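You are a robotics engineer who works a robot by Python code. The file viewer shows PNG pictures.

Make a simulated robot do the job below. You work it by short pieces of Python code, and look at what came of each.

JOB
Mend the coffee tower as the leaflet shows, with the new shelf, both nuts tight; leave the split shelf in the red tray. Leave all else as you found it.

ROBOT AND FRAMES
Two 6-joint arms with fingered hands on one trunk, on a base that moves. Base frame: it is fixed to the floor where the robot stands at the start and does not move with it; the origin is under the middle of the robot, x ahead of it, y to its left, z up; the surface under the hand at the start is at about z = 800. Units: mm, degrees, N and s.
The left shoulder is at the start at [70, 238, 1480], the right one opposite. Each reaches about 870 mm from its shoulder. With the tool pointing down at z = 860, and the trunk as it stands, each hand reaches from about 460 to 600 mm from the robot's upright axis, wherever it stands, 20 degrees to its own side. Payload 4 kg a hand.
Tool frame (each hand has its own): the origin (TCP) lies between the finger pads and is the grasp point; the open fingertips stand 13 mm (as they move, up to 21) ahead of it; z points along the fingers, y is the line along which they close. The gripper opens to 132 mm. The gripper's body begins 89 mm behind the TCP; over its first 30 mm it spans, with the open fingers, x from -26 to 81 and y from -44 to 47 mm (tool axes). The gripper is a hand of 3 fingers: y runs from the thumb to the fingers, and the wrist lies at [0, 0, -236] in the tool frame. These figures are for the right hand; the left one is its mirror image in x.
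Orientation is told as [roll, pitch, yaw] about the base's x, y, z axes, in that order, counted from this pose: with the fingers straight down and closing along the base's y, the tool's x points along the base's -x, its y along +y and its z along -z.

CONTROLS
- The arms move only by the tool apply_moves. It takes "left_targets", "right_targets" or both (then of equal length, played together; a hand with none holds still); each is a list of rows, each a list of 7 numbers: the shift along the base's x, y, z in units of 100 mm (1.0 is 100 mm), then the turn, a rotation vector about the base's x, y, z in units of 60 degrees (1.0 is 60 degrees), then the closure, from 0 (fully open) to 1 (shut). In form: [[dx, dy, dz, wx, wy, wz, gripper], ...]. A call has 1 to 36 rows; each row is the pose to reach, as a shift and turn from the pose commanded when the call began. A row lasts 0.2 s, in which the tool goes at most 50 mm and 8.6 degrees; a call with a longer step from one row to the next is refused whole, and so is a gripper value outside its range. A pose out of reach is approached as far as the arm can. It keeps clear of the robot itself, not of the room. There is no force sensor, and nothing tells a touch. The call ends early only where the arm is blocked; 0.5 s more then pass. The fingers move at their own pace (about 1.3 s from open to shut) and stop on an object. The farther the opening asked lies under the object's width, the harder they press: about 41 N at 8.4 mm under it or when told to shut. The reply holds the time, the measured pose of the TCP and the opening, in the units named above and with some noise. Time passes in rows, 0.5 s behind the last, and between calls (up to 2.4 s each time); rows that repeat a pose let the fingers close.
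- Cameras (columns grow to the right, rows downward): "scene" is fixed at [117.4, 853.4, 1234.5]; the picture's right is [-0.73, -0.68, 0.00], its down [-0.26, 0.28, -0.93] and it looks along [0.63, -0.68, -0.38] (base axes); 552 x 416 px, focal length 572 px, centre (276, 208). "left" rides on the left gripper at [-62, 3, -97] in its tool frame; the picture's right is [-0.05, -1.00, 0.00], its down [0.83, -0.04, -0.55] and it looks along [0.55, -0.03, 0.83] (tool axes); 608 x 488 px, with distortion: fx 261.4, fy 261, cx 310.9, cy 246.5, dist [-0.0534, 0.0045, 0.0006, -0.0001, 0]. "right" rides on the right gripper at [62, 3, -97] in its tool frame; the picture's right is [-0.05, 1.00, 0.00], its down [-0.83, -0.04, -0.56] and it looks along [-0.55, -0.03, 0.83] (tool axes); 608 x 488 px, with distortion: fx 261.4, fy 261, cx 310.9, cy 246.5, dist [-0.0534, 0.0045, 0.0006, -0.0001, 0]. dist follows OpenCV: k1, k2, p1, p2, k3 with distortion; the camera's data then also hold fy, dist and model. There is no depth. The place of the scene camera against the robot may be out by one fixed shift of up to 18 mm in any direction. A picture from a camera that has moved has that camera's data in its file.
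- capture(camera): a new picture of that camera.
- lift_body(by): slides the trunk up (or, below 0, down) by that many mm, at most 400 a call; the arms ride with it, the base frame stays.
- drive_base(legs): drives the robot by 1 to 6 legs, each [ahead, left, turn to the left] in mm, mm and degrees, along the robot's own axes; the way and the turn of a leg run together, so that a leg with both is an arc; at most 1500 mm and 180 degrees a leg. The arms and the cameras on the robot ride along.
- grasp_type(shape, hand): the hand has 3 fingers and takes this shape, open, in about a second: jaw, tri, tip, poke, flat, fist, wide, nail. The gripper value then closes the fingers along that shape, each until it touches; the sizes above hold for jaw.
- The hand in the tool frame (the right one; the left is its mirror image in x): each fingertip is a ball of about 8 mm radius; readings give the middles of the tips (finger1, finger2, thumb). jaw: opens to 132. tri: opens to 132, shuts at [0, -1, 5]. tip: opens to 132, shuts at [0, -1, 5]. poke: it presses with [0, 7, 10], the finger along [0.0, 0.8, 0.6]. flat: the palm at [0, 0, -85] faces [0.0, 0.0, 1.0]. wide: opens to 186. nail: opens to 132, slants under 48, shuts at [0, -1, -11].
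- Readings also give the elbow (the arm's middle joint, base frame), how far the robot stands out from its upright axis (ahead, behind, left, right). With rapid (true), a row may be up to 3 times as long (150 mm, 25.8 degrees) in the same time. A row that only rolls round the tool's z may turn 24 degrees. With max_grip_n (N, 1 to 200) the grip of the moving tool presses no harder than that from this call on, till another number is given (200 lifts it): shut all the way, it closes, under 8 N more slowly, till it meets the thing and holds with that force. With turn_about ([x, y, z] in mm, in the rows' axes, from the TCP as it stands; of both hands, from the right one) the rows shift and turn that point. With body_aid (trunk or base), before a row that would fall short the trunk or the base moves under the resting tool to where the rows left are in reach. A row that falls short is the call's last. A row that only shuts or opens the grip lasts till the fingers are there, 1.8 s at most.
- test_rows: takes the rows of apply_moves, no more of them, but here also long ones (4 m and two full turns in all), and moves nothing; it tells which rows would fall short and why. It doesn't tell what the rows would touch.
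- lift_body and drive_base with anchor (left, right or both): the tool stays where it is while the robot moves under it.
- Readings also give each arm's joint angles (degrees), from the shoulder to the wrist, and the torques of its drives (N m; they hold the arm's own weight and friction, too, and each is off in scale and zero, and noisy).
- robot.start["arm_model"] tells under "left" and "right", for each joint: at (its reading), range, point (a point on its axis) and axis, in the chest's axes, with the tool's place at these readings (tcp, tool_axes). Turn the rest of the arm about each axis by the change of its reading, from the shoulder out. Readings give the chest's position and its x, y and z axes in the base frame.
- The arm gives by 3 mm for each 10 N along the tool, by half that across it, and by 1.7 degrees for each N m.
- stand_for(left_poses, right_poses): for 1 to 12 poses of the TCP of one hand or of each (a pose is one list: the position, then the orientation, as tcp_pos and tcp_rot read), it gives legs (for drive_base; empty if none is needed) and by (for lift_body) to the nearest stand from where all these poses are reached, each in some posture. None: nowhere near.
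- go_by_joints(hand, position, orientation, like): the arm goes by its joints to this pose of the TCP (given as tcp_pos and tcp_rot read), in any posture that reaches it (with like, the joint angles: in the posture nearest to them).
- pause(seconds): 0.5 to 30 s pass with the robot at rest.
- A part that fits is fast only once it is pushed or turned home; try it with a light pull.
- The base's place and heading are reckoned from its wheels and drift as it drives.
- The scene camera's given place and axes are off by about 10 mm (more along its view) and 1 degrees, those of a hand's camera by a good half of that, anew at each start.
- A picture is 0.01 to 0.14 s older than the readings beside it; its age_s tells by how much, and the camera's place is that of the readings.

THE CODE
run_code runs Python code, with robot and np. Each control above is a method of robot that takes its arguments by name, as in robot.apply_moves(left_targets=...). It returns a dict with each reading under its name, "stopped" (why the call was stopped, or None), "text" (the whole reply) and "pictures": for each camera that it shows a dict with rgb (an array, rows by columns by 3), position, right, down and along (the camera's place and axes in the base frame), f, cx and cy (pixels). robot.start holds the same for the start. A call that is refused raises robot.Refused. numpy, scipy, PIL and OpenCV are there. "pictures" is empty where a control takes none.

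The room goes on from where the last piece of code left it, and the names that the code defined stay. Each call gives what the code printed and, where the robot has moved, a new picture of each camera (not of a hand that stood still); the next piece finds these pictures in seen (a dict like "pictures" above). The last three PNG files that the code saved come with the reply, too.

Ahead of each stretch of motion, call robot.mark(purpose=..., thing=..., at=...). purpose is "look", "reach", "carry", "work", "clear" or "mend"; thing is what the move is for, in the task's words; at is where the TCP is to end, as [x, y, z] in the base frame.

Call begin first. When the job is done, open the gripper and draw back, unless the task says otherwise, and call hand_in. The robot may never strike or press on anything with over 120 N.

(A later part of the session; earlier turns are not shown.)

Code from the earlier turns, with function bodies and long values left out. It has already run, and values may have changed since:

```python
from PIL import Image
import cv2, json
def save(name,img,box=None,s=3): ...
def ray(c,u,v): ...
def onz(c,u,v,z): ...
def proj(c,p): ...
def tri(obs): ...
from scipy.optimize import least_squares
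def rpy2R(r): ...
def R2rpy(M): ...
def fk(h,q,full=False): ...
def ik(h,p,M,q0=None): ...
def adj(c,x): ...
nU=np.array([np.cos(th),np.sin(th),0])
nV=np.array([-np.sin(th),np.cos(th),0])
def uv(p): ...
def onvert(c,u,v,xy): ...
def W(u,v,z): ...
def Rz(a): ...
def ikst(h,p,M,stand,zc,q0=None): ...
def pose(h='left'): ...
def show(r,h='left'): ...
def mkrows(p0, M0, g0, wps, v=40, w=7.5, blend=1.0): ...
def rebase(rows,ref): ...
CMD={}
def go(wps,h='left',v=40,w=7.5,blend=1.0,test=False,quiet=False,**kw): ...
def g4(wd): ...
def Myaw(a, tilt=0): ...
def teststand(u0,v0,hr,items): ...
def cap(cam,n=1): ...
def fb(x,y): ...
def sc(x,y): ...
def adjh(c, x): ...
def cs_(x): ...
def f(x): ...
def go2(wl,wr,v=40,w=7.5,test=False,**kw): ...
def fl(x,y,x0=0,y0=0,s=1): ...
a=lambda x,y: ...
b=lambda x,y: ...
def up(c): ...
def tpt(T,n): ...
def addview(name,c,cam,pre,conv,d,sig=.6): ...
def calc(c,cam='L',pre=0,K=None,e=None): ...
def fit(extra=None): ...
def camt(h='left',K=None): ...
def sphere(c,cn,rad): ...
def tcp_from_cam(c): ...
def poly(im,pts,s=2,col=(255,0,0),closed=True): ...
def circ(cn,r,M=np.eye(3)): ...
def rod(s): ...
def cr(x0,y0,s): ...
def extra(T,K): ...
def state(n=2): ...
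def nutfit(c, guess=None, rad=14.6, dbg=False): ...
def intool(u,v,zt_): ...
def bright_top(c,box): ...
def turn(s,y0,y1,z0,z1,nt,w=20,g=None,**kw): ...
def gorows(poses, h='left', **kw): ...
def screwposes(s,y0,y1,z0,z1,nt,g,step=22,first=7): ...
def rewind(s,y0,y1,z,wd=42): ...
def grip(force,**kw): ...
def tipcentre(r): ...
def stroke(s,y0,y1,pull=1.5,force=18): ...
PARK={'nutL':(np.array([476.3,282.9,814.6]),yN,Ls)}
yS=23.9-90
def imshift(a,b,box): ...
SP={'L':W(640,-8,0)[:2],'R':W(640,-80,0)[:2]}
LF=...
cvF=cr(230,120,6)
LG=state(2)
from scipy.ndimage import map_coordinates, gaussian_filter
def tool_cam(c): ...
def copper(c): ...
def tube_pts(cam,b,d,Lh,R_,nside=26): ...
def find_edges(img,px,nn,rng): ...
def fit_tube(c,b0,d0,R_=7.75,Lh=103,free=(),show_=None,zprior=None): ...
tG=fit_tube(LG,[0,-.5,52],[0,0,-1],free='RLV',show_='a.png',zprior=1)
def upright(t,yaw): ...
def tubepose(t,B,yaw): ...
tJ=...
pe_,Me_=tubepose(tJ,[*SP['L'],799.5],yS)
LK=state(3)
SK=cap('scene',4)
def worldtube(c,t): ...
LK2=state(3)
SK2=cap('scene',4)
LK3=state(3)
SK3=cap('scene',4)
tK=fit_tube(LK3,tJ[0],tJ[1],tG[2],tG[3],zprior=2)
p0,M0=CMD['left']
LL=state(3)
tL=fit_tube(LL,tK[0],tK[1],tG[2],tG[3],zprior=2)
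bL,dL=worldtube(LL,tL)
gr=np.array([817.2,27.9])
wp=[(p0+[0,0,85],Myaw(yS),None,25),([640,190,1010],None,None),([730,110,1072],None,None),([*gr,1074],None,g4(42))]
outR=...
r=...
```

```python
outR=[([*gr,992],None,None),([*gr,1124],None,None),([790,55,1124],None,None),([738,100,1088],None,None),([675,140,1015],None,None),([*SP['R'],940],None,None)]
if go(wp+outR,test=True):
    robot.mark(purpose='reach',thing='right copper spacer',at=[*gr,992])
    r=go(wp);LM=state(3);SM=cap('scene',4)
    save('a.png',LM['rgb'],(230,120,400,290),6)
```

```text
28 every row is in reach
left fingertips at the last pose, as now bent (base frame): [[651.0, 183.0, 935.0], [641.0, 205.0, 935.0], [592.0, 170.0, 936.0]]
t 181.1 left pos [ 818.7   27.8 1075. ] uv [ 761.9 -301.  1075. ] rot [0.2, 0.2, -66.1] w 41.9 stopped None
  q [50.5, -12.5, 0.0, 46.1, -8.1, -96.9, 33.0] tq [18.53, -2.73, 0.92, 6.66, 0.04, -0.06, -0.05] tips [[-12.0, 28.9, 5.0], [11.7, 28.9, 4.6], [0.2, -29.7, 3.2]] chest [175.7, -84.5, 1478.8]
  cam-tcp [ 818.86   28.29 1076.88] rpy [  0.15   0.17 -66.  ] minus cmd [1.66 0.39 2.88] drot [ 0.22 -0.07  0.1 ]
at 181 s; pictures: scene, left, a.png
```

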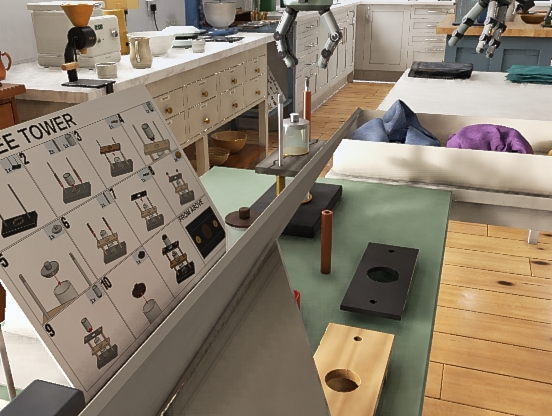

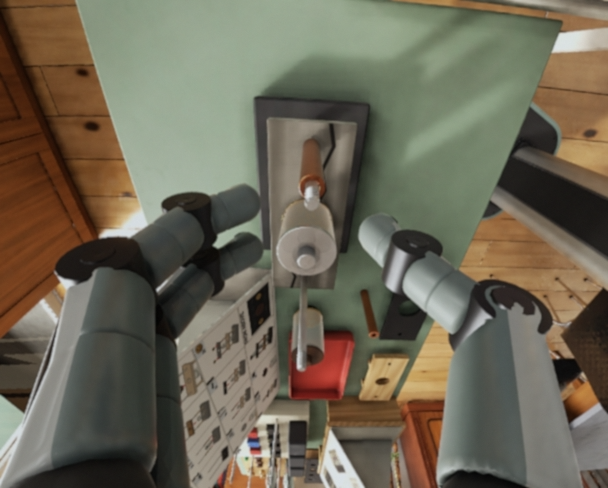

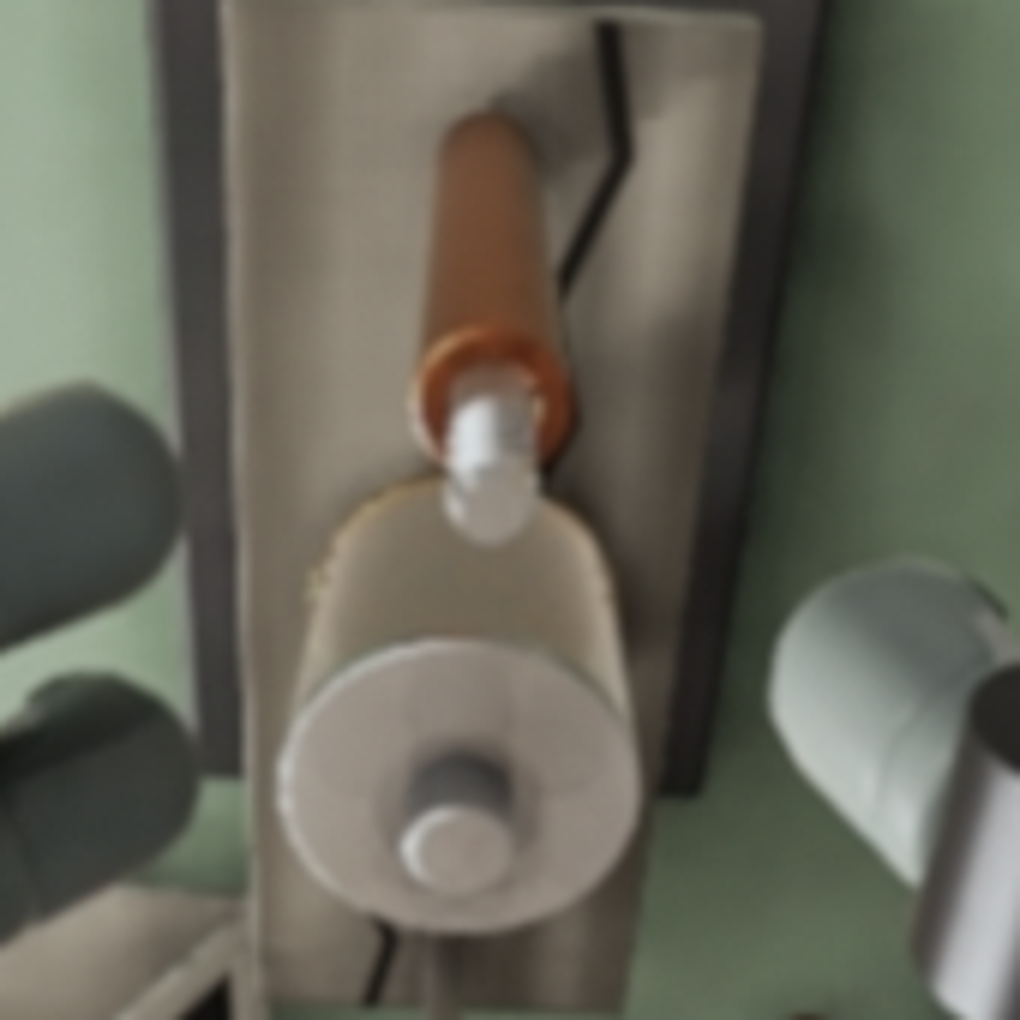

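```python
gr=np.array([815.6,27.8])
r=go([([*gr,990],None,g4(38),25)],quiet=True);LN=state(3)
tN=fit_tube(LN,[0,1,74],[0,0,-1],tG[2],tG[3],zprior=1,show_='a.png');worldtube(LN,tN)
if abs(tN[0][0])<1.8 and abs(tN[0][1]-1.5)<2:
    r=go([(None,None,g4(24)),(None,None,1.0)],max_grip_n=10,blend=.5);LO=state(2);print(tipcentre(r))
    tO=fit_tube(LO,tN[0],tN[1],tG[2],tG[3],zprior=1)
    robot.mark(purpose='carry',thing='right copper spacer',at=[*SP['R'],872])
    r=go([([*(gr+[0,0]),1122],None,None,18)]);LP=state(3);SP_=cap('scene',4);RP=cap('right',4)
    tP=fit_tube(LP,tO[0],tO[1],tG[2],tG[3],zprior=1,show_='a.png');worldtube(LP,tP)
    save('b.png',SP_['rgb'],(265,0,355,130),8)
```

```text
cam-tcp [818.52  28.56 989.61] rpy [  0.18   0.11 -66.08] minus cmd [ 2.92  0.76 -0.39] drot [ 0.18 -0.12  0.02]
code46:10: RuntimeWarning: invalid value encountered in arccos
  a=np.arccos(R_/D);P_=[];N_=[]
bottom [ 2.59  0.23 75.96] lean deg (top toward x,y) [ 0.62 -0.13] R,L [  7.74 102.57] inl 63 / 78
  world bottom [817.84  31.26 913.66] lean u,v [-0.31  0.51]
at 183 s; pictures: scene, left, a.png
```

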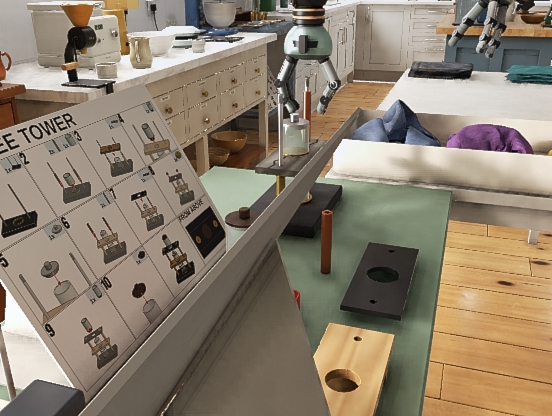

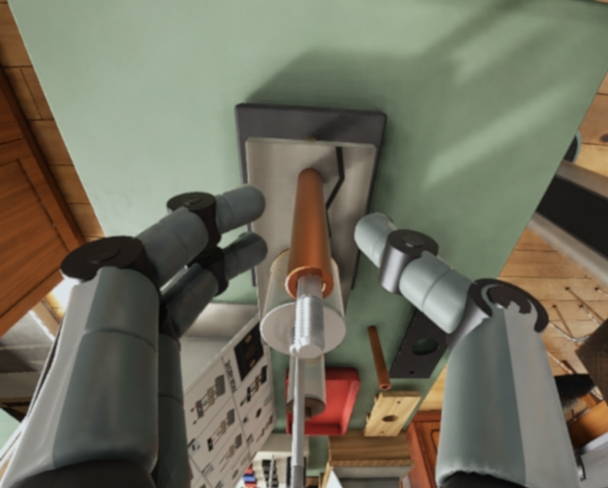

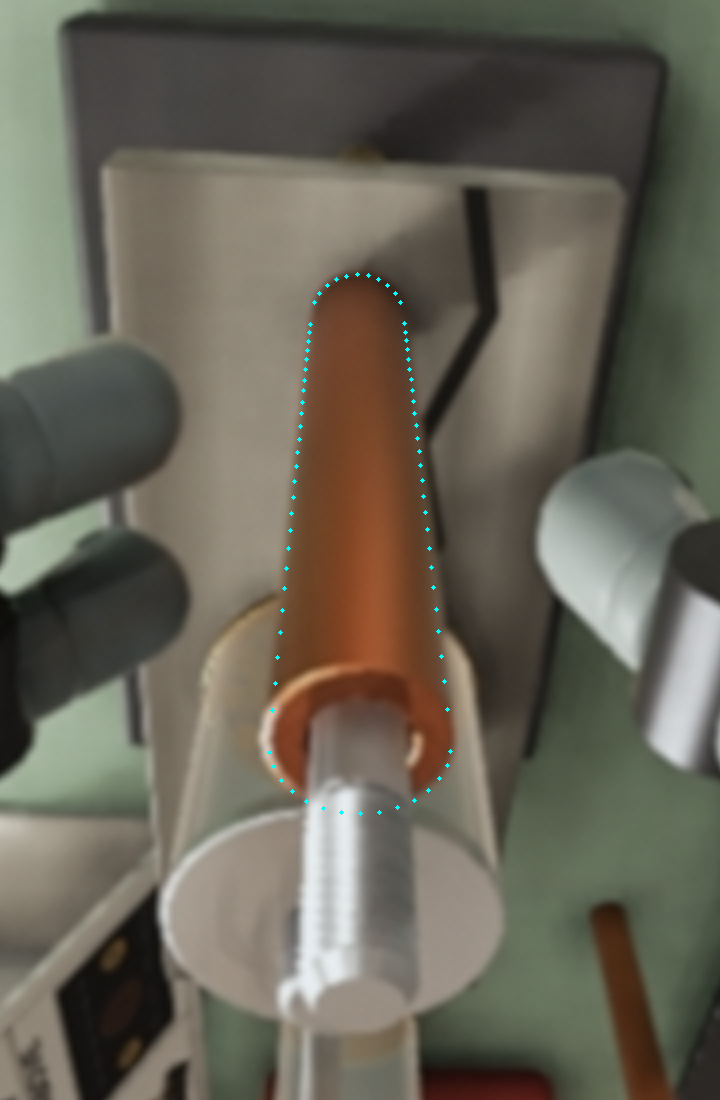

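```python
gr=gr+2.4*nV[:2]-1.6*nU[:2];print(gr)
r=go([([*gr,990],None,g4(24),2),(None,None,1.0)],max_grip_n=10,blend=.5);LO=state(2);print(tipcentre(r))
tO=fit_tube(LO,[0,2,75],[0,0,-1],tG[2],tG[3],zprior=1)
robot.mark(purpose='carry',thing='right copper spacer',at=[*SP['R'],872])
r=go([([*(gr+[1,0]),1123],None,None,18)]);LP=state(3);SP_=cap('scene',4);RP=cap('right',4)
tP=fit_tube(LP,tO[0],tO[1],tG[2],tG[3],zprior=1,show_='a.png');worldtube(LP,tP)
save('b.png',SP_['rgb'],(265,0,355,130),8)
```

```text
[813.2  29.4]
t 185.8 left pos [814.9  29.3 988.4] uv [ 759.  -298.1  988.4] rot [0.3, 0.1, -66.2] w 8.3 stopped None
  q [52.6, -11.2, 0.0, 26.8, -7.0, -79.7, 34.3] tq [18.18, -0.39, 1.04, 6.67, -0.4, -0.23, 0.02] tips [[-11.8, 12.8, 4.7], [11.8, 9.0, 4.7], [0.0, -11.2, 2.7]] chest [176.1, -86.7, 1479.5]
  cam-tcp [813.81  30.22 989.32] rpy [  0.15   0.12 -66.02] minus cmd [ 0.64  0.86 -0.68] drot [ 0.17 -0.09  0.08]
(array([-1.3,  3.1]), np.float64(14.337272234957975))
bottom [ 0.06  2.65 77.89] lean deg (top toward x,y) [1.51 0.06] R,L [  7.74 102.57] inl 47 / 78
t 188.9 left pos [ 815.8   28.8 1122.7] uv [ 759.6 -298.9 1122.7] rot [0.2, 0.2, -66.1] w 7.5 stopped None
  q [50.5, -13.1, 0.0, 54.6, -8.7, -105.4, 32.0] tq [19.47, -1.86, 0.96, 6.74, 0.18, 0.06, 0.03] tips [[-11.4, 12.4, 5.2], [12.6, 8.0, 4.0], [0.0, -11.2, 2.7]] chest [176.3, -86.1, 1479.8]
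  cam-tcp [ 814.27   30.63 1122.3 ] rpy [  0.15   0.19 -66.03] minus cmd [ 0.09  1.27 -0.7 ] drot [ 0.24 -0.06  0.07]
bottom [  5.36  -0.74 101.43] lean deg (top toward x,y) [13.45  1.97] R,L [  7.74 102.57] inl 48 / 78
  world bottom [ 811.52   35.65 1020.89] lean u,v [ 1.66 12.91]
at 189 s; pictures: scene, left, a.png, b.png
```

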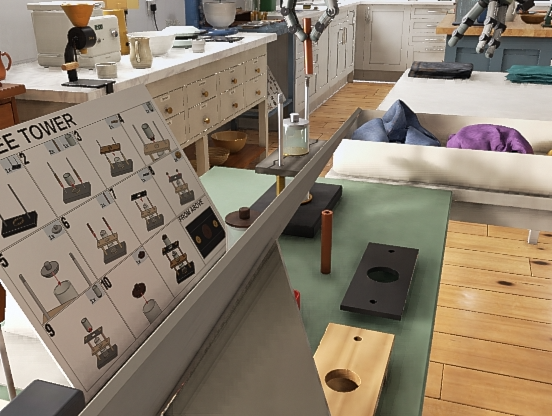

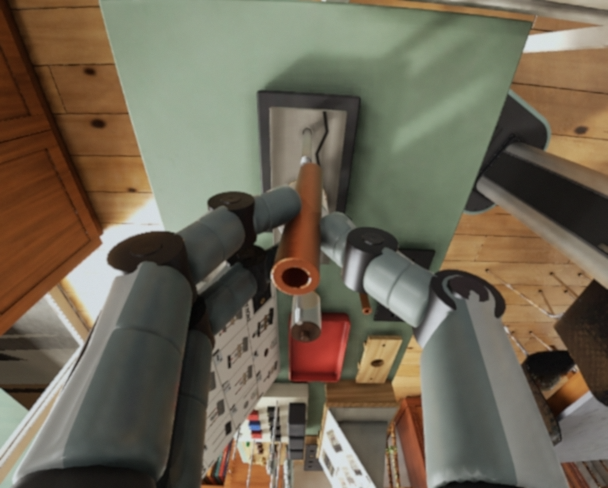

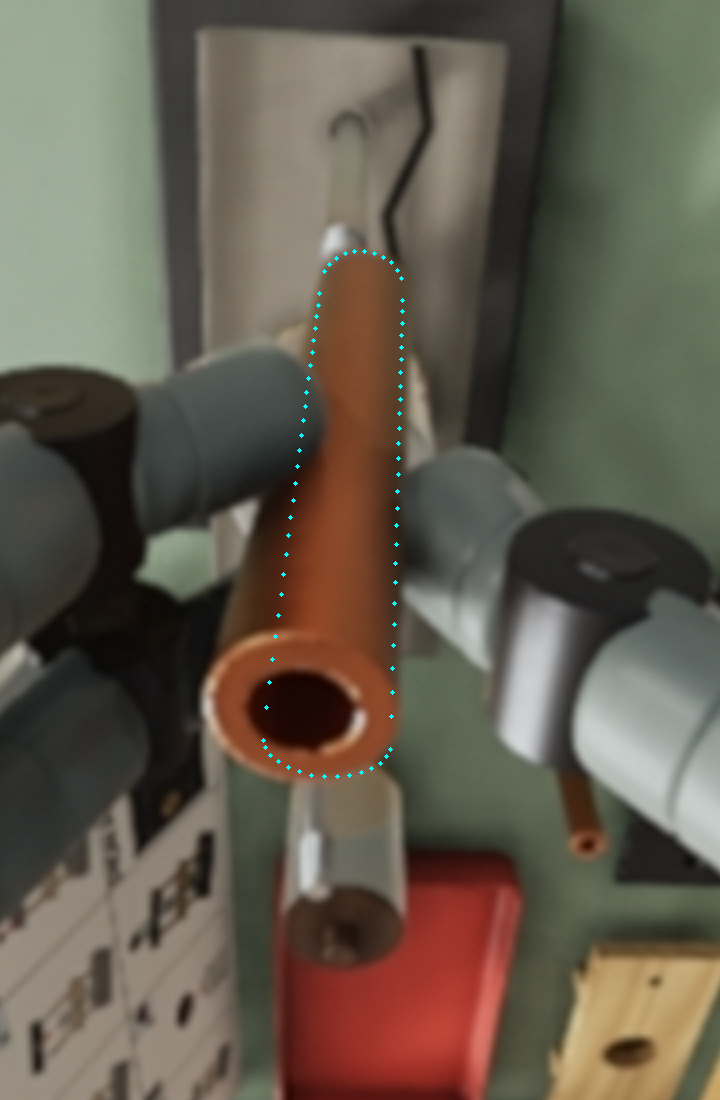

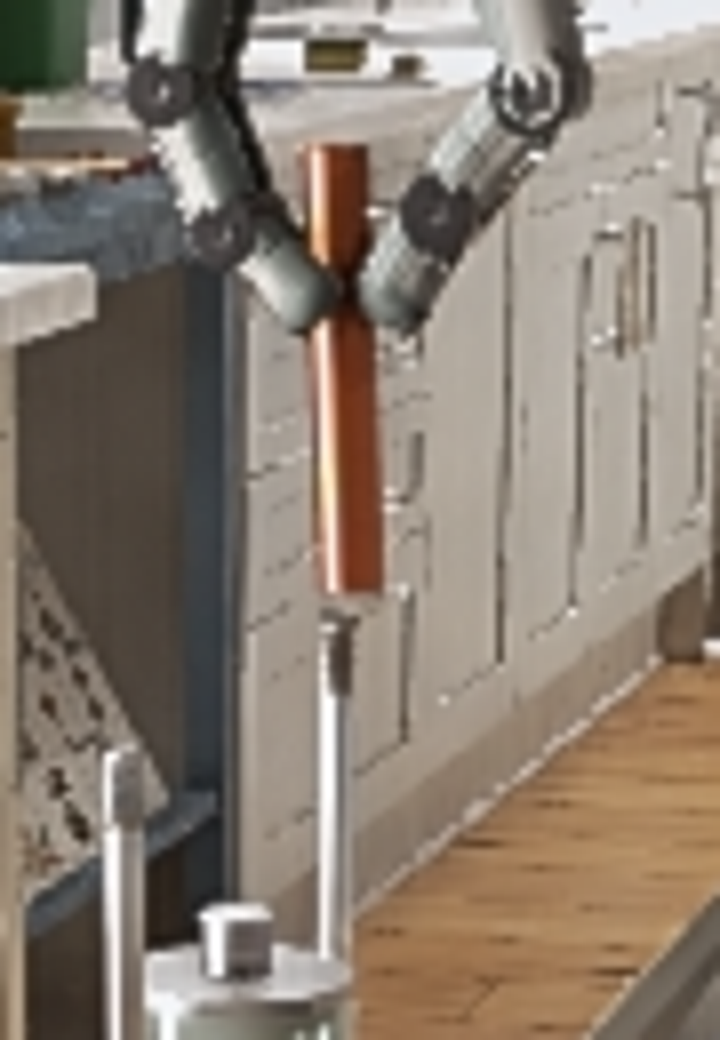

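```python
def find_edges(img,px,nn,rng):
    s=np.arange(-rng,rng+.01,.25);q=px[:,None,:]+s[None,:,None]*nn[:,None,:]
    v=np.stack([map_coordinates(img[...,k],[q[...,1],q[...,0]],order=1,mode='nearest') for k in range(3)],-1)
    cp=(v[...,0]-v[...,1])/(v.sum(-1)+25)*300
    g=-np.gradient(cp,axis=1)*4
    i=g.argmax(1);ok=(g.max(1)>4)&(i>0)&(i<len(s)-1)&(cp[:,-1]<22)
    off=[]
    for j,k in enumerate(i):
        lo,hi=max(0,k-7),min(len(s),k+8);w=np.clip(g[j,lo:hi]-.3*g[j,k],0,None);off.append((w*s[lo:hi]).sum()/max(w.sum(),1e-6))
    return px+np.array(off)[:,None]*nn,ok
def fit_tube(c,b0,d0,R_=7.75,Lh=102.6,free=(),show_=None,zprior=.4,held=False,rngs=(8,5,3,2.5)):
    cam=camt();img=copper(c);x=np.r_[b0,d0[0]/-d0[2],d0[1]/-d0[2],R_,Lh]
    def geo(x): return tube_pts(cam,x[:3],np.array([x[3],x[4],-1.]),x[6],x[5])
    for rng in rngs:
        P_,N_=geo(x);px=proj(cam,P_);nn=proj(cam,P_+N_*.3)-px
        d=np.array([x[3],x[4],-1.]);tt=proj(cam,P_+d*.3)-px;tt/=np.linalg.norm(tt,axis=1)[:,None]
        nn[:52]-=tt[:52]*(nn[:52]*tt[:52]).sum(1)[:,None];nn/=np.linalg.norm(nn,axis=1)[:,None]
        E,ok=find_edges(img,px,nn,rng)
        def f(y):
            r=((proj(cam,geo(y)[0])-E)*nn).sum(1)[ok]/.5
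            r=np.sign(r)*np.sqrt(np.log1p(r*r))
            pr=[(y[5]-R_)/(1 if 'R' in free else .01),(y[6]-Lh)/(3 if 'L' in free else .05),(y[2]-b0[2])/zprior]
            if 'V' in free: pr+=[y[3]/.003,y[4]/.003]
            if held: pr+=[(y[0]+y[3]*(y[2]-4)+.3)/.5,(y[1]+y[4]*(y[2]-4)-2.7)/1.5]
            return np.r_[r,pr]
        x=least_squares(f,x).x
    res=((proj(cam,geo(x)[0])-E)*nn).sum(1)[ok]
    with np.printoptions(precision=2): print('bottom',x[:3],'lean (top toward x,y)',np.degrees(x[3:5]),'at grip',x[:2]+x[3:5]*(x[2]-4),'R,L',x[5:],'inl',(abs(res)<.7).sum(),'/',ok.sum())
    if show_:
        im=cv2.resize(c['rgb'],None,fx=4,fy=4,interpolation=cv2.INTER_CUBIC)
        for q in proj(cam,geo(x)[0]): cv2.circle(im,tuple(((q+.5)*4-.5).round().astype(int).tolist()),2,(0,255,255),-1)
        Image.fromarray(im[500:1500,950:1500]).save(show_)
    d=np.array([x[3],x[4],-1.]);return x[:3],d/np.linalg.norm(d),x[5],x[6]
Mv=tcp_from_cam(LL)[1].T@[0,0,1.];print(np.degrees(Mv[:2]))
t_=fit_tube(LG,[0,.4,52.5],[0,0,-1],free='RLV')
t_=fit_tube(LL,[-.5,.8,50.5],Mv,free='RL',show_='b.png')
TR,TL=t_[2:]
fit_tube(LN,[2,.2,74],[0,0,-1],TR,TL);fit_tube(LO,[0,2.5,74],[0,0,-1],TR,TL,held=True)
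tP=fit_tube(LP,[0,-.7,74.5],[0,.05,-1],TR,TL,held=True,show_='a.png')
```

```text
[-0.6  3.1]
bottom [ 0.06  0.37 52.52] lean (top toward x,y) [-0.08  0.11] at grip [-0.01  0.46] R,L [  7.5  101.05] inl 58 / 65
bottom [-1.29  0.81 50.48] lean (top toward x,y) [-1.07  3.1 ] at grip [-2.16  3.32] R,L [  7.36 104.61] inl 60 / 62
bottom [ 1.37  0.03 73.97] lean (top toward x,y) [1.81 0.11] at grip [3.58 0.16] R,L [  7.36 104.61] inl 54 / 61
bottom [-1.55  2.61 74.06] lean (top toward x,y) [0.68 0.07] at grip [-0.72  2.69] R,L [  7.36 104.61] inl 45 / 52
bottom [-1.17  0.11 76.  ] lean (top toward x,y) [-0.47  2.48] at grip [-1.76  3.23] R,L [  7.36 104.59] inl 47 / 63
at 189 s; pictures: b.png, a.png
```

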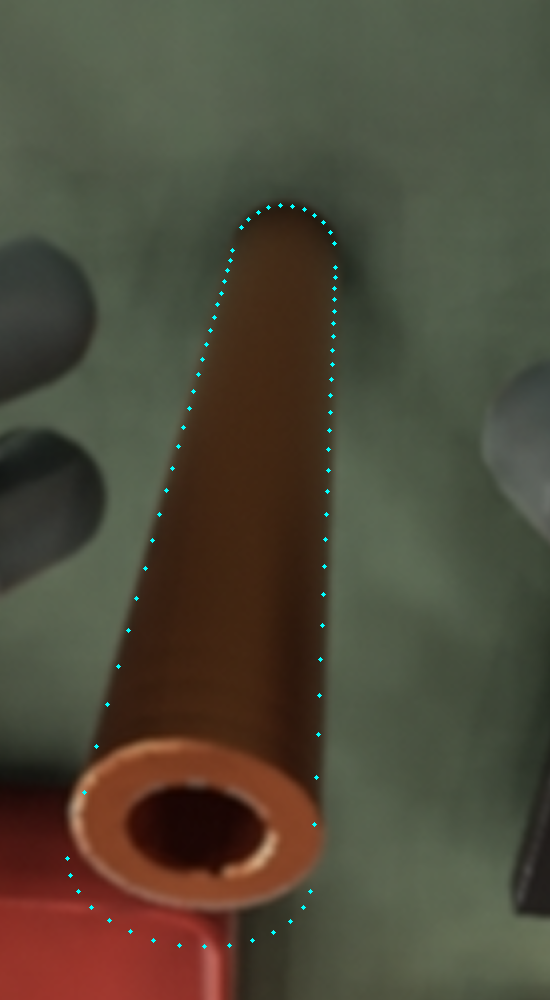

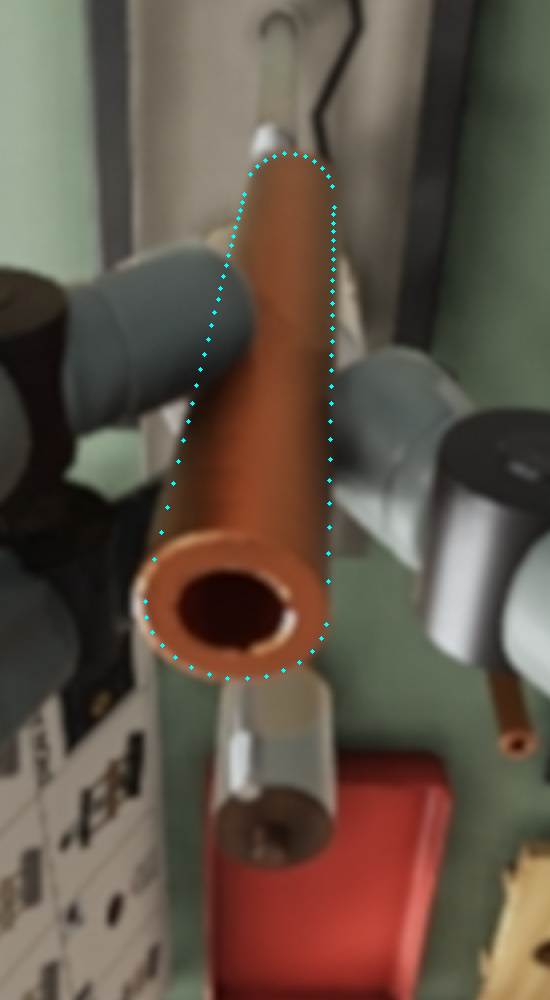

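```python
TR,TL=7.55,101.6
tP=fit_tube(LP,[0,-.2,74.5],[0,.045,-1],TR,TL,held=True)
pe_,Me_=tubepose(tP,[*SP['R'],806],yS);print(pe_,R2rpy(Me_))
wp=[([790,55,1125],Me_,None,20),([738,100,1088],None,None),([675,140,1015],None,None),(pe_+[0,0,40],None,None),(pe_,None,None,12)]
if go(wp,test=True):
    r=go(wp,v=35);LQ=state(3);SQ=cap('scene',4)
    tQ=fit_tube(LQ,tP[0],tP[1],TR,TL,held=True,show_='a.png');worldtube(LQ,tQ)
    save('b.png',SQ['rgb'],(280,150,400,290),6)
```

```text
bottom [-1.33  0.4  75.08] lean (top toward x,y) [0.7  2.43] at grip [-0.46  3.41] R,L [  7.55 101.59] inl 47 / 59
[615.4 180.8 881. ] [  2.4   0.7 -66.1]
15 every row is in reach
left fingertips at the last pose, as now bent (base frame): [[632.0, 175.0, 876.0], [619.0, 195.0, 877.0], [606.0, 177.0, 877.0]]
t 192.6 left pos [616.  181.9 881.2] uv [637.4 -78.8 881.2] rot [2.4, 0.7, -66.0] w 7.3 stopped None
  q [3.5, 3.6, 0.0, 84.0, 1.8, -85.4, 24.0] tq [9.51, 1.05, 0.82, 7.3, 0.06, 0.0, 0.01] tips [[-11.4, 12.4, 5.2], [12.6, 8.0, 4.0], [0.3, -10.8, 3.8]] chest [174.6, -85.9, 1478.8]
  cam-tcp [615.86 182.06 880.99] rpy [  2.54   0.84 -65.98] minus cmd [ 0.48  1.3  -0.02] drot [ 0.17 -0.04  0.11]
bottom [-2.15  0.91 75.23] lean (top toward x,y) [1.61 1.57] at grip [-0.14  2.85] R,L [  7.55 101.6 ] inl 50 / 61
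  world bottom [620.15 182.83 805.84] lean u,v [-0.98  0.76]
at 193 s; pictures: scene, left, a.png, b.png
```

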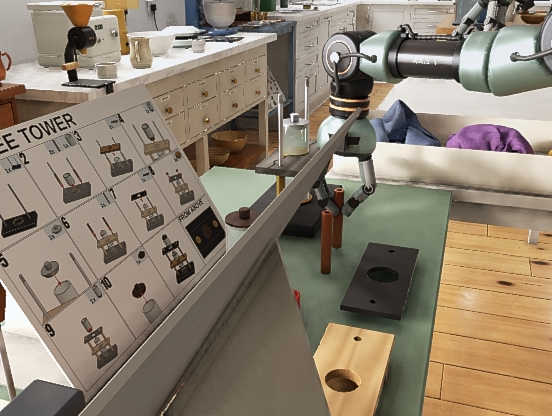

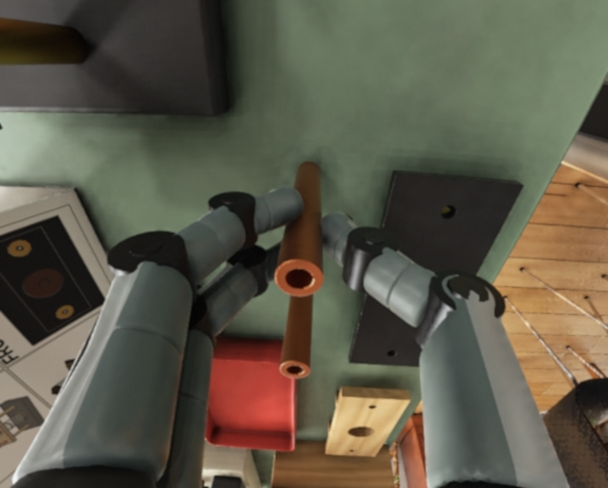

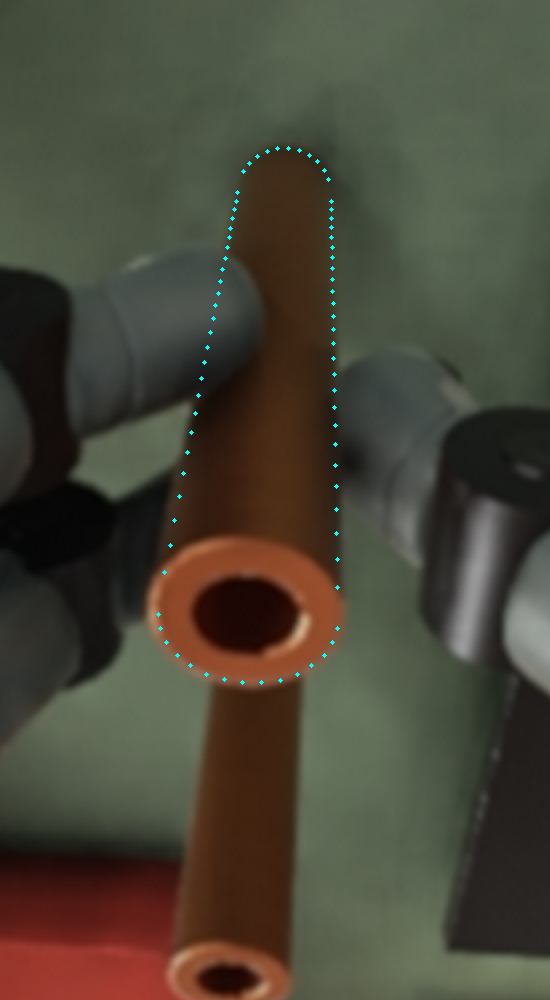

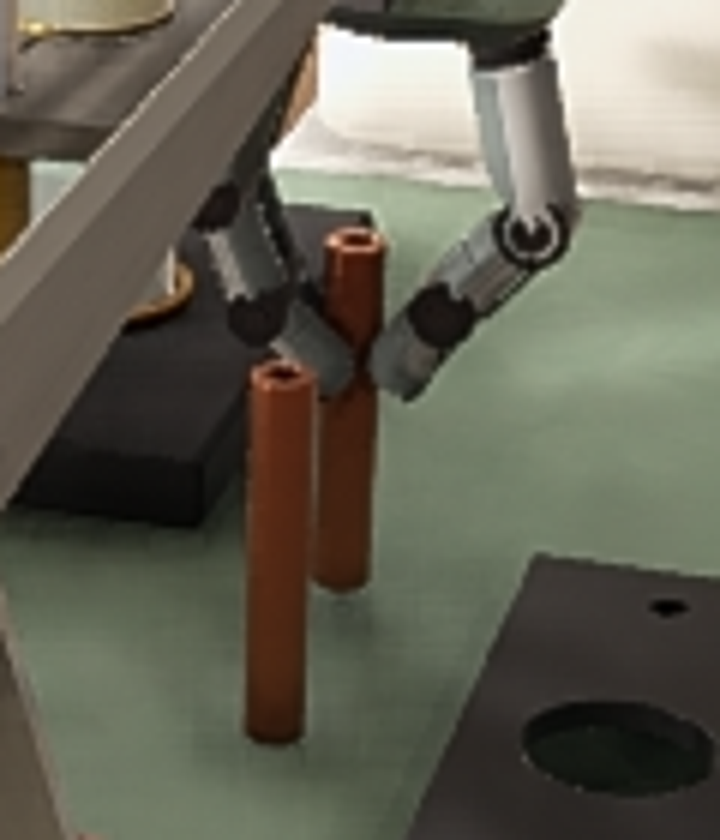

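```python
pe_,Me_=tubepose(tQ,[*SP['R'],800],yS);pe_[2]=870.8
r=go([(pe_+[0,0,4],Me_,None,4),(pe_,None,None,2.5)],blend=.5);LR=state(3);SR=cap('scene',4)
tR=fit_tube(LR,tQ[0],tQ[1],TR,TL,held=True);worldtube(LR,tR);print(imshift(LQ,LR,(270,255,330,300)))
save('b.png',SR['rgb'],(290,170,380,280),7)
```

```text
t 193.8 left pos [616.2 183.2 870.7] uv [638.1 -77.7 870.7] rot [1.7, 1.7, -66.0] w 6.9 stopped None
  q [4.5, 3.2, 0.0, 81.1, 1.0, -84.6, 23.9] tq [9.51, 0.88, 1.0, 6.07, -0.06, 0.09, -0.03] tips [[-11.4, 12.4, 5.2], [12.6, 8.0, 4.0], [0.2, -10.5, 3.0]] chest [174.4, -86.0, 1478.9]
  cam-tcp [616.58 182.67 871.82] rpy [  1.75   1.78 -66.05] minus cmd [0.48 2.   1.02] drot [ 0.22 -0.1   0.02]
bottom [-3.63 -0.08 75.2 ] lean (top toward x,y) [2.89 2.52] at grip [-0.05  3.06] R,L [  7.55 101.6 ] inl 49 / 60
  world bottom [619.13 182.38 796.58] lean u,v [0.76 1.11]
[-1.7699999809265137, 1.7799999713897705]
at 194 s; pictures: scene, left, b.png
```

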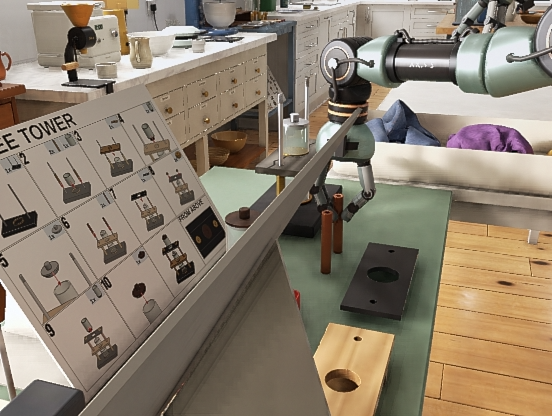

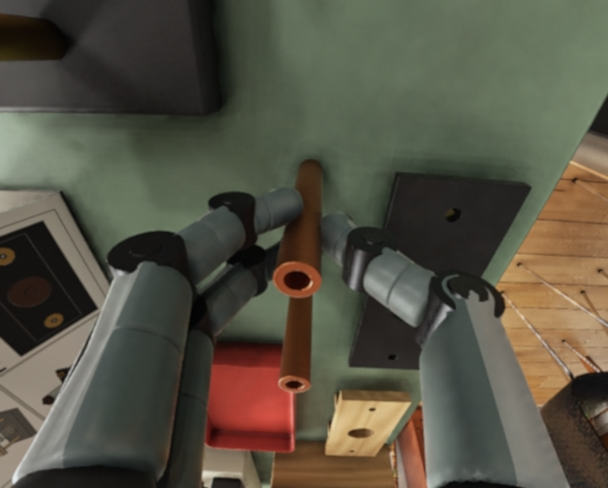

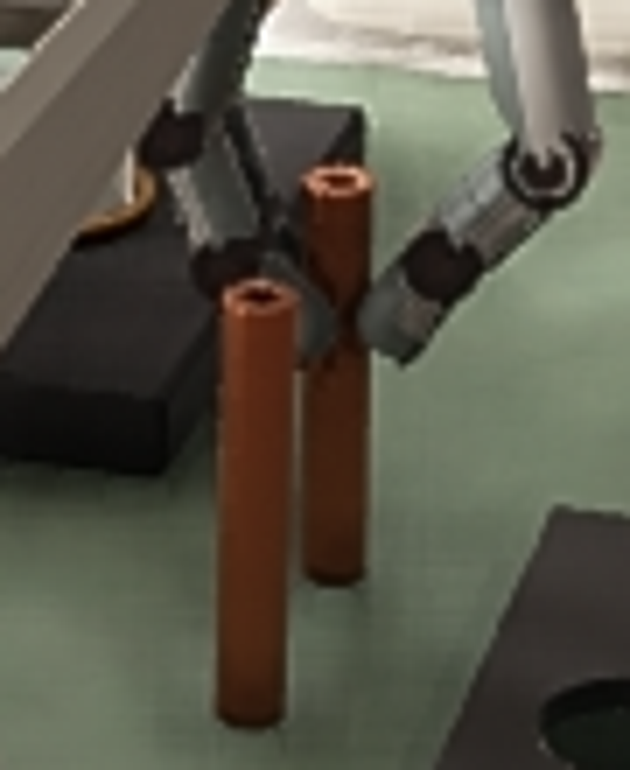

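```python
p0,M0=CMD['left']
robot.mark(purpose='clear',thing='right copper spacer',at=list(p0+[0,0,65]))
r=gorows([(p0+[0,0,.4],M0,g4(10)),(p0+[0,0,.6],M0,g4(16)),(p0+[0,0,.6],M0,g4(26)),(p0+[0,0,.6],M0,g4(42))]);LS=state(3)
Mv=tcp_from_cam(LS)[1].T@[0,0,1.]
tS=fit_tube(LS,tR[0],Mv,TR,TL,show_='b.png');bR,dR=worldtube(LS,tS)
PARK['spR']=(bR,CMD['left'],LS)
cupc=onz(calc(LM),*cvF(457,848),992);print(cupc,onz(calc(LF),319.5,28,992))
gc=np.array([786.2,99.7])+2.5*nU[:2]
wp=[(p0+[0,0,65],Myaw(yS),None,25),([690,90,1005],None,g4(70)),([*gc,1018],None,g4(84))]
if abs(dR[2])>.999 and go(wp+[([*gc,965],None,None)],test=True):
    robot.mark(purpose='reach',thing='grounds cup with its lid',at=[*gc,965])
    r=go(wp);LT=state(3)
    save('a.png',LT['rgb'],(200,90,420,400),4)
```

```text
cam-tcp [616.39 182.3  872.27] rpy [  1.73   1.82 -66.01] minus cmd [0.29 1.64 0.87] drot [ 0.26 -0.07  0.07]
bottom [-3.07 -0.02 75.  ] lean (top toward x,y) [2.49 1.57] at grip [0.01 1.92] R,L [  7.55 101.6 ] inl 61 / 72
  world bottom [618.73 182.58 797.24] lean u,v [-0.17  0.66]
[786.7  99.2 992. ] [786.5  99.8 992. ]
12 every row is in reach
left fingertips at the last pose, as now bent (base frame): [[821.0, 102.0, 960.0], [811.0, 124.0, 960.0], [762.0, 89.0, 961.0]]
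t 199.2 left pos [ 789.3  101.8 1018.6] uv [ 764.4 -221.4 1018.6] rot [0.0, 0.2, -66.0] w 81.9 stopped None
  q [39.8, -5.3, 0.0, 56.1, -4.3, -95.9, 27.2] tq [16.8, -1.47, 1.14, 6.82, 0.01, 0.0, 0.01] tips [[-11.2, 50.1, 5.4], [11.5, 49.4, 5.0], [-0.3, -50.9, 4.0]] chest [176.1, -87.2, 1478.7]
  cam-tcp [ 789.9   102.84 1018.84] rpy [  0.08   0.32 -65.96] minus cmd [1.41 2.15 0.84] drot [0.32 0.06 0.14]
at 199 s; pictures: scene, left, b.png, a.png
```

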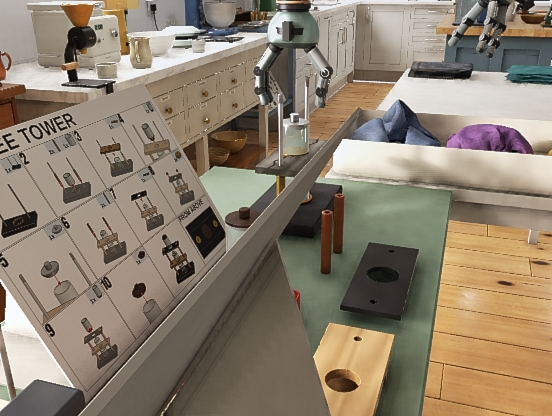

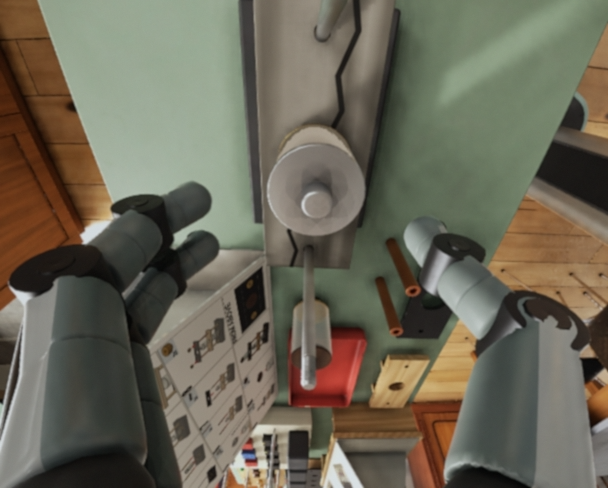

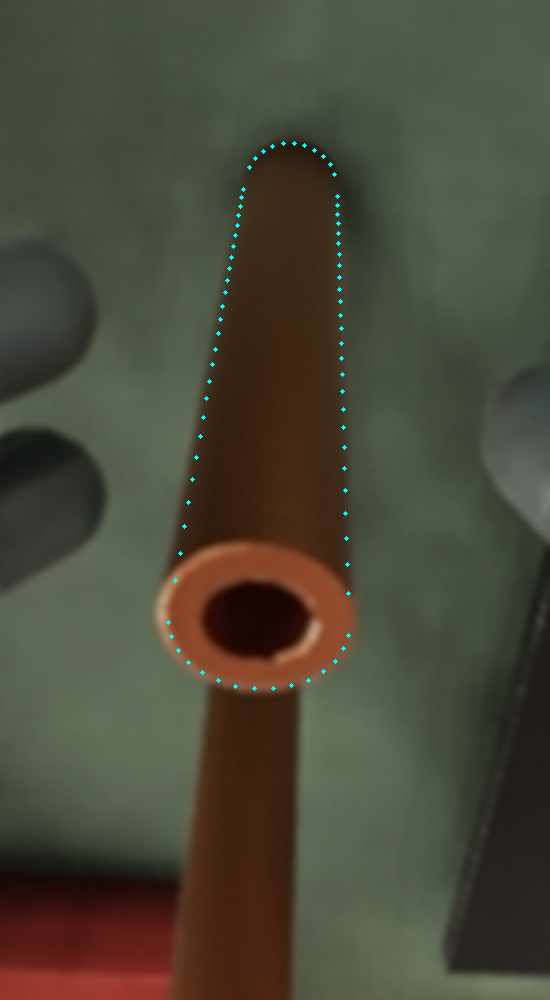

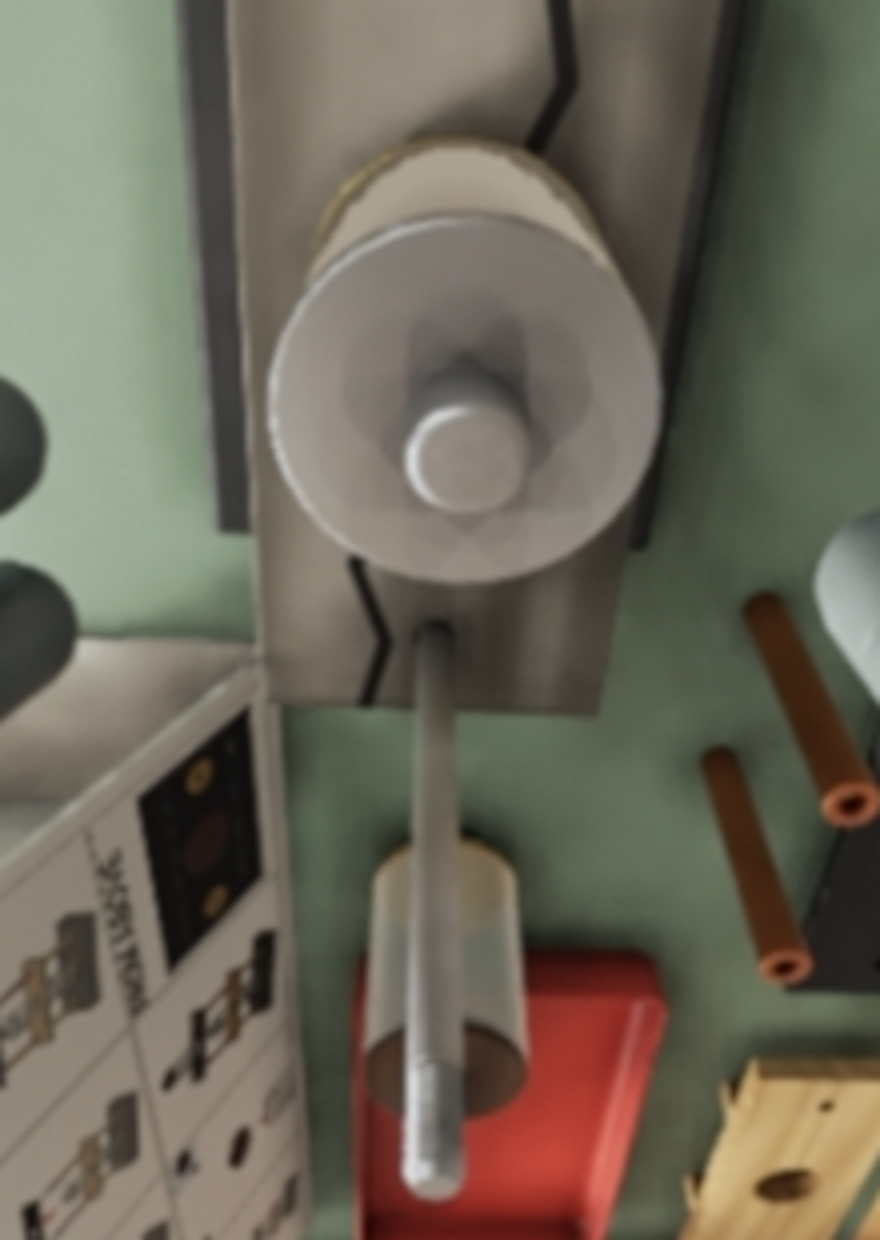

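```python
p,M=tcp_from_cam(LT);q=onz(calc(LT),*cr(200,90,4)(467,458),992);print(q,M.T@(q-p))
gc=gc+[-.6,-1.0]
r=go([([*gc,965],None,g4(76),20)],quiet=True)
r=go([(None,None,g4(62)),(None,None,1.0)],max_grip_n=14,blend=.5);LU=state(3);print(tipcentre(r))
CUP=dict(cmd=np.r_[gc,965],down=LU)
CP=W(640,66,0)[:2]
robot.mark(purpose='carry',thing='grounds cup with its lid',at=[*CP,860])
r=go([([*gc,988],None,None,8)]);LV=state(3);SV=cap('scene',4);CUP['up']=LV
save('a.png',np.hstack([LU['rgb'][100:400,180:440],LV['rgb'][100:400,180:440]]),None,3)
save('b.png',SV['rgb'],(245,70,345,190),8)
```

```text
[788.   99.4 992. ] [-2.5 -3.2 26.8]
t 202.5 left pos [788.6 100.  965.4] uv [ 763.1 -222.7  965.4] rot [0.2, 0.1, -66.1] w 47.2 stopped None
  q [40.9, -5.0, 0.0, 44.5, -4.0, -85.3, 27.8] tq [17.81, -0.28, 0.82, 6.52, 0.04, 0.27, 0.02] tips [[-12.5, 31.1, 4.8], [12.4, 31.4, 5.6], [0.5, -31.8, 4.7]] chest [175.3, -86.5, 1480.0]
  cam-tcp [788.4 101.3 964.1] rpy [  0.2    0.19 -66.08] minus cmd [ 0.51  1.6  -0.9 ] drot [ 0.26 -0.1   0.01]
(array([0.3, 1. ]), np.float64(32.75568896082664))
t 203.8 left pos [789.  100.7 987.1] uv [ 763.7 -222.3  987.1] rot [0.3, 0.2, -66.0] w 46.9 stopped None
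  q [40.1, -5.3, 0.0, 49.9, -4.2, -89.9, 27.6] tq [18.2, -1.34, 0.94, 6.92, 0.04, -0.03, 0.02] tips [[-12.5, 31.1, 4.8], [12.4, 31.4, 5.6], [0.5, -31.8, 4.7]] chest [175.6, -85.0, 1478.9]
  cam-tcp [789.78 100.45 986.12] rpy [  0.05   0.3  -66.07] minus cmd [ 1.88  0.75 -1.88] drot [0.3  0.08 0.03]
at 204 s; pictures: scene, left, a.png, b.png
```

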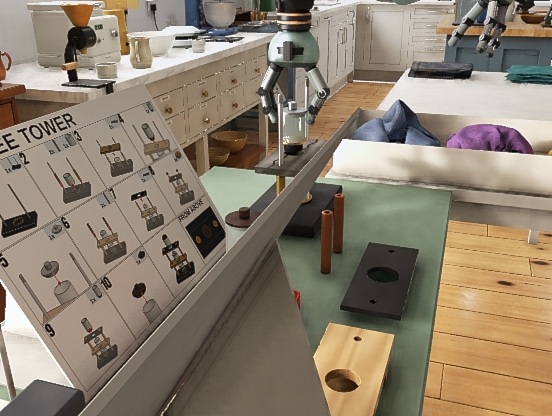

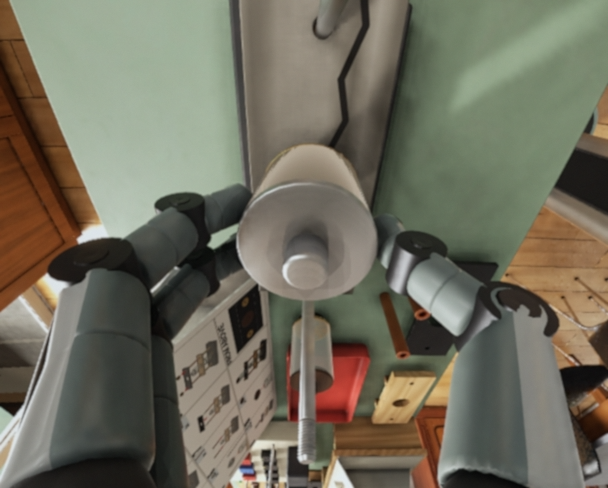

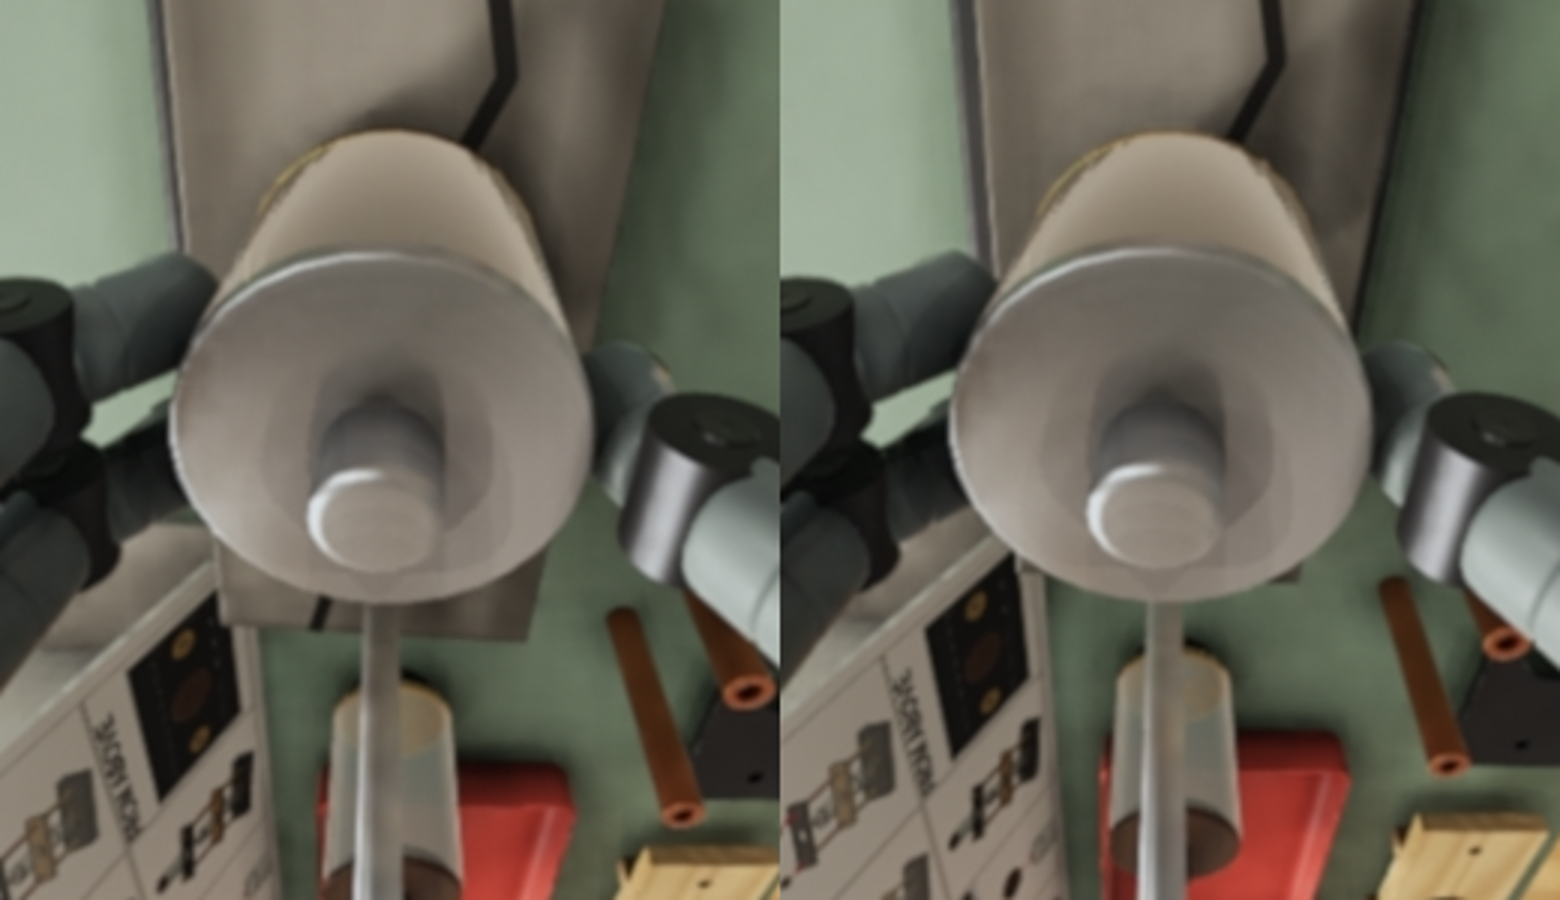

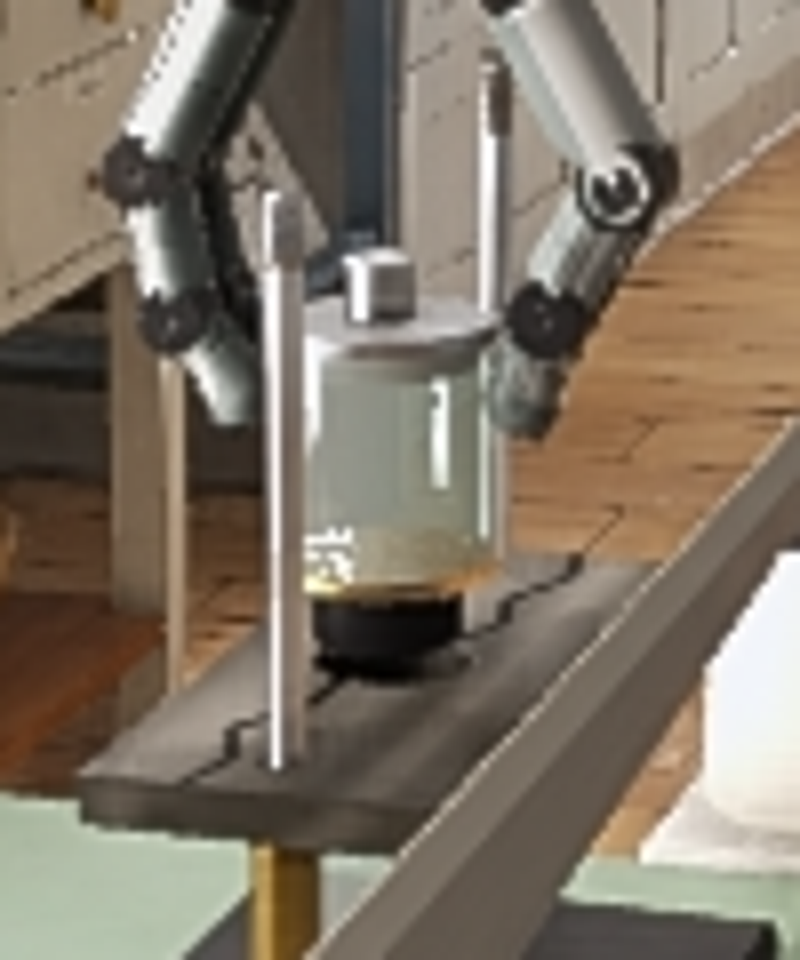

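```python
wp=[(W(730,-218,997),None,None,25),(W(672,-203,1000),None,None),(W(638,-110,998),None,None),(W(640,50,990),None,None),([*CP,940],None,None),([*CP,872],None,None,22),([*CP,858.3],None,None,4)]
if go(wp,test=True):
    r=go(wp,v=35);LW=state(3);SW=cap('scene',3)
    save('b.png',SW['rgb'],(260,170,420,340),5)
```

```text
20 every row is in reach
left fingertips at the last pose, as now bent (base frame): [[595.0, 318.0, 853.0], [585.0, 339.0, 853.0], [532.0, 303.0, 854.0]]
t 208.2 left pos [561.9 316.6 863. ] uv [641.5  66.3 863. ] rot [0.4, 0.1, -66.1] w 46.9 stopped None
  q [-3.0, 24.4, 0.0, 81.0, 24.7, -78.6, 20.5] tq [6.97, 4.85, 0.8, 3.75, 0.06, 0.72, -0.06] tips [[-12.5, 31.1, 4.8], [11.5, 29.7, 4.9], [0.5, -31.8, 4.7]] chest [173.0, -86.3, 1479.5]
  cam-tcp [564.04 317.32 863.72] rpy [  0.42   0.31 -66.05] minus cmd [3.43 1.59 5.42] drot [ 0.46 -0.26  0.05]
at 208 s; pictures: scene, left, b.png
```

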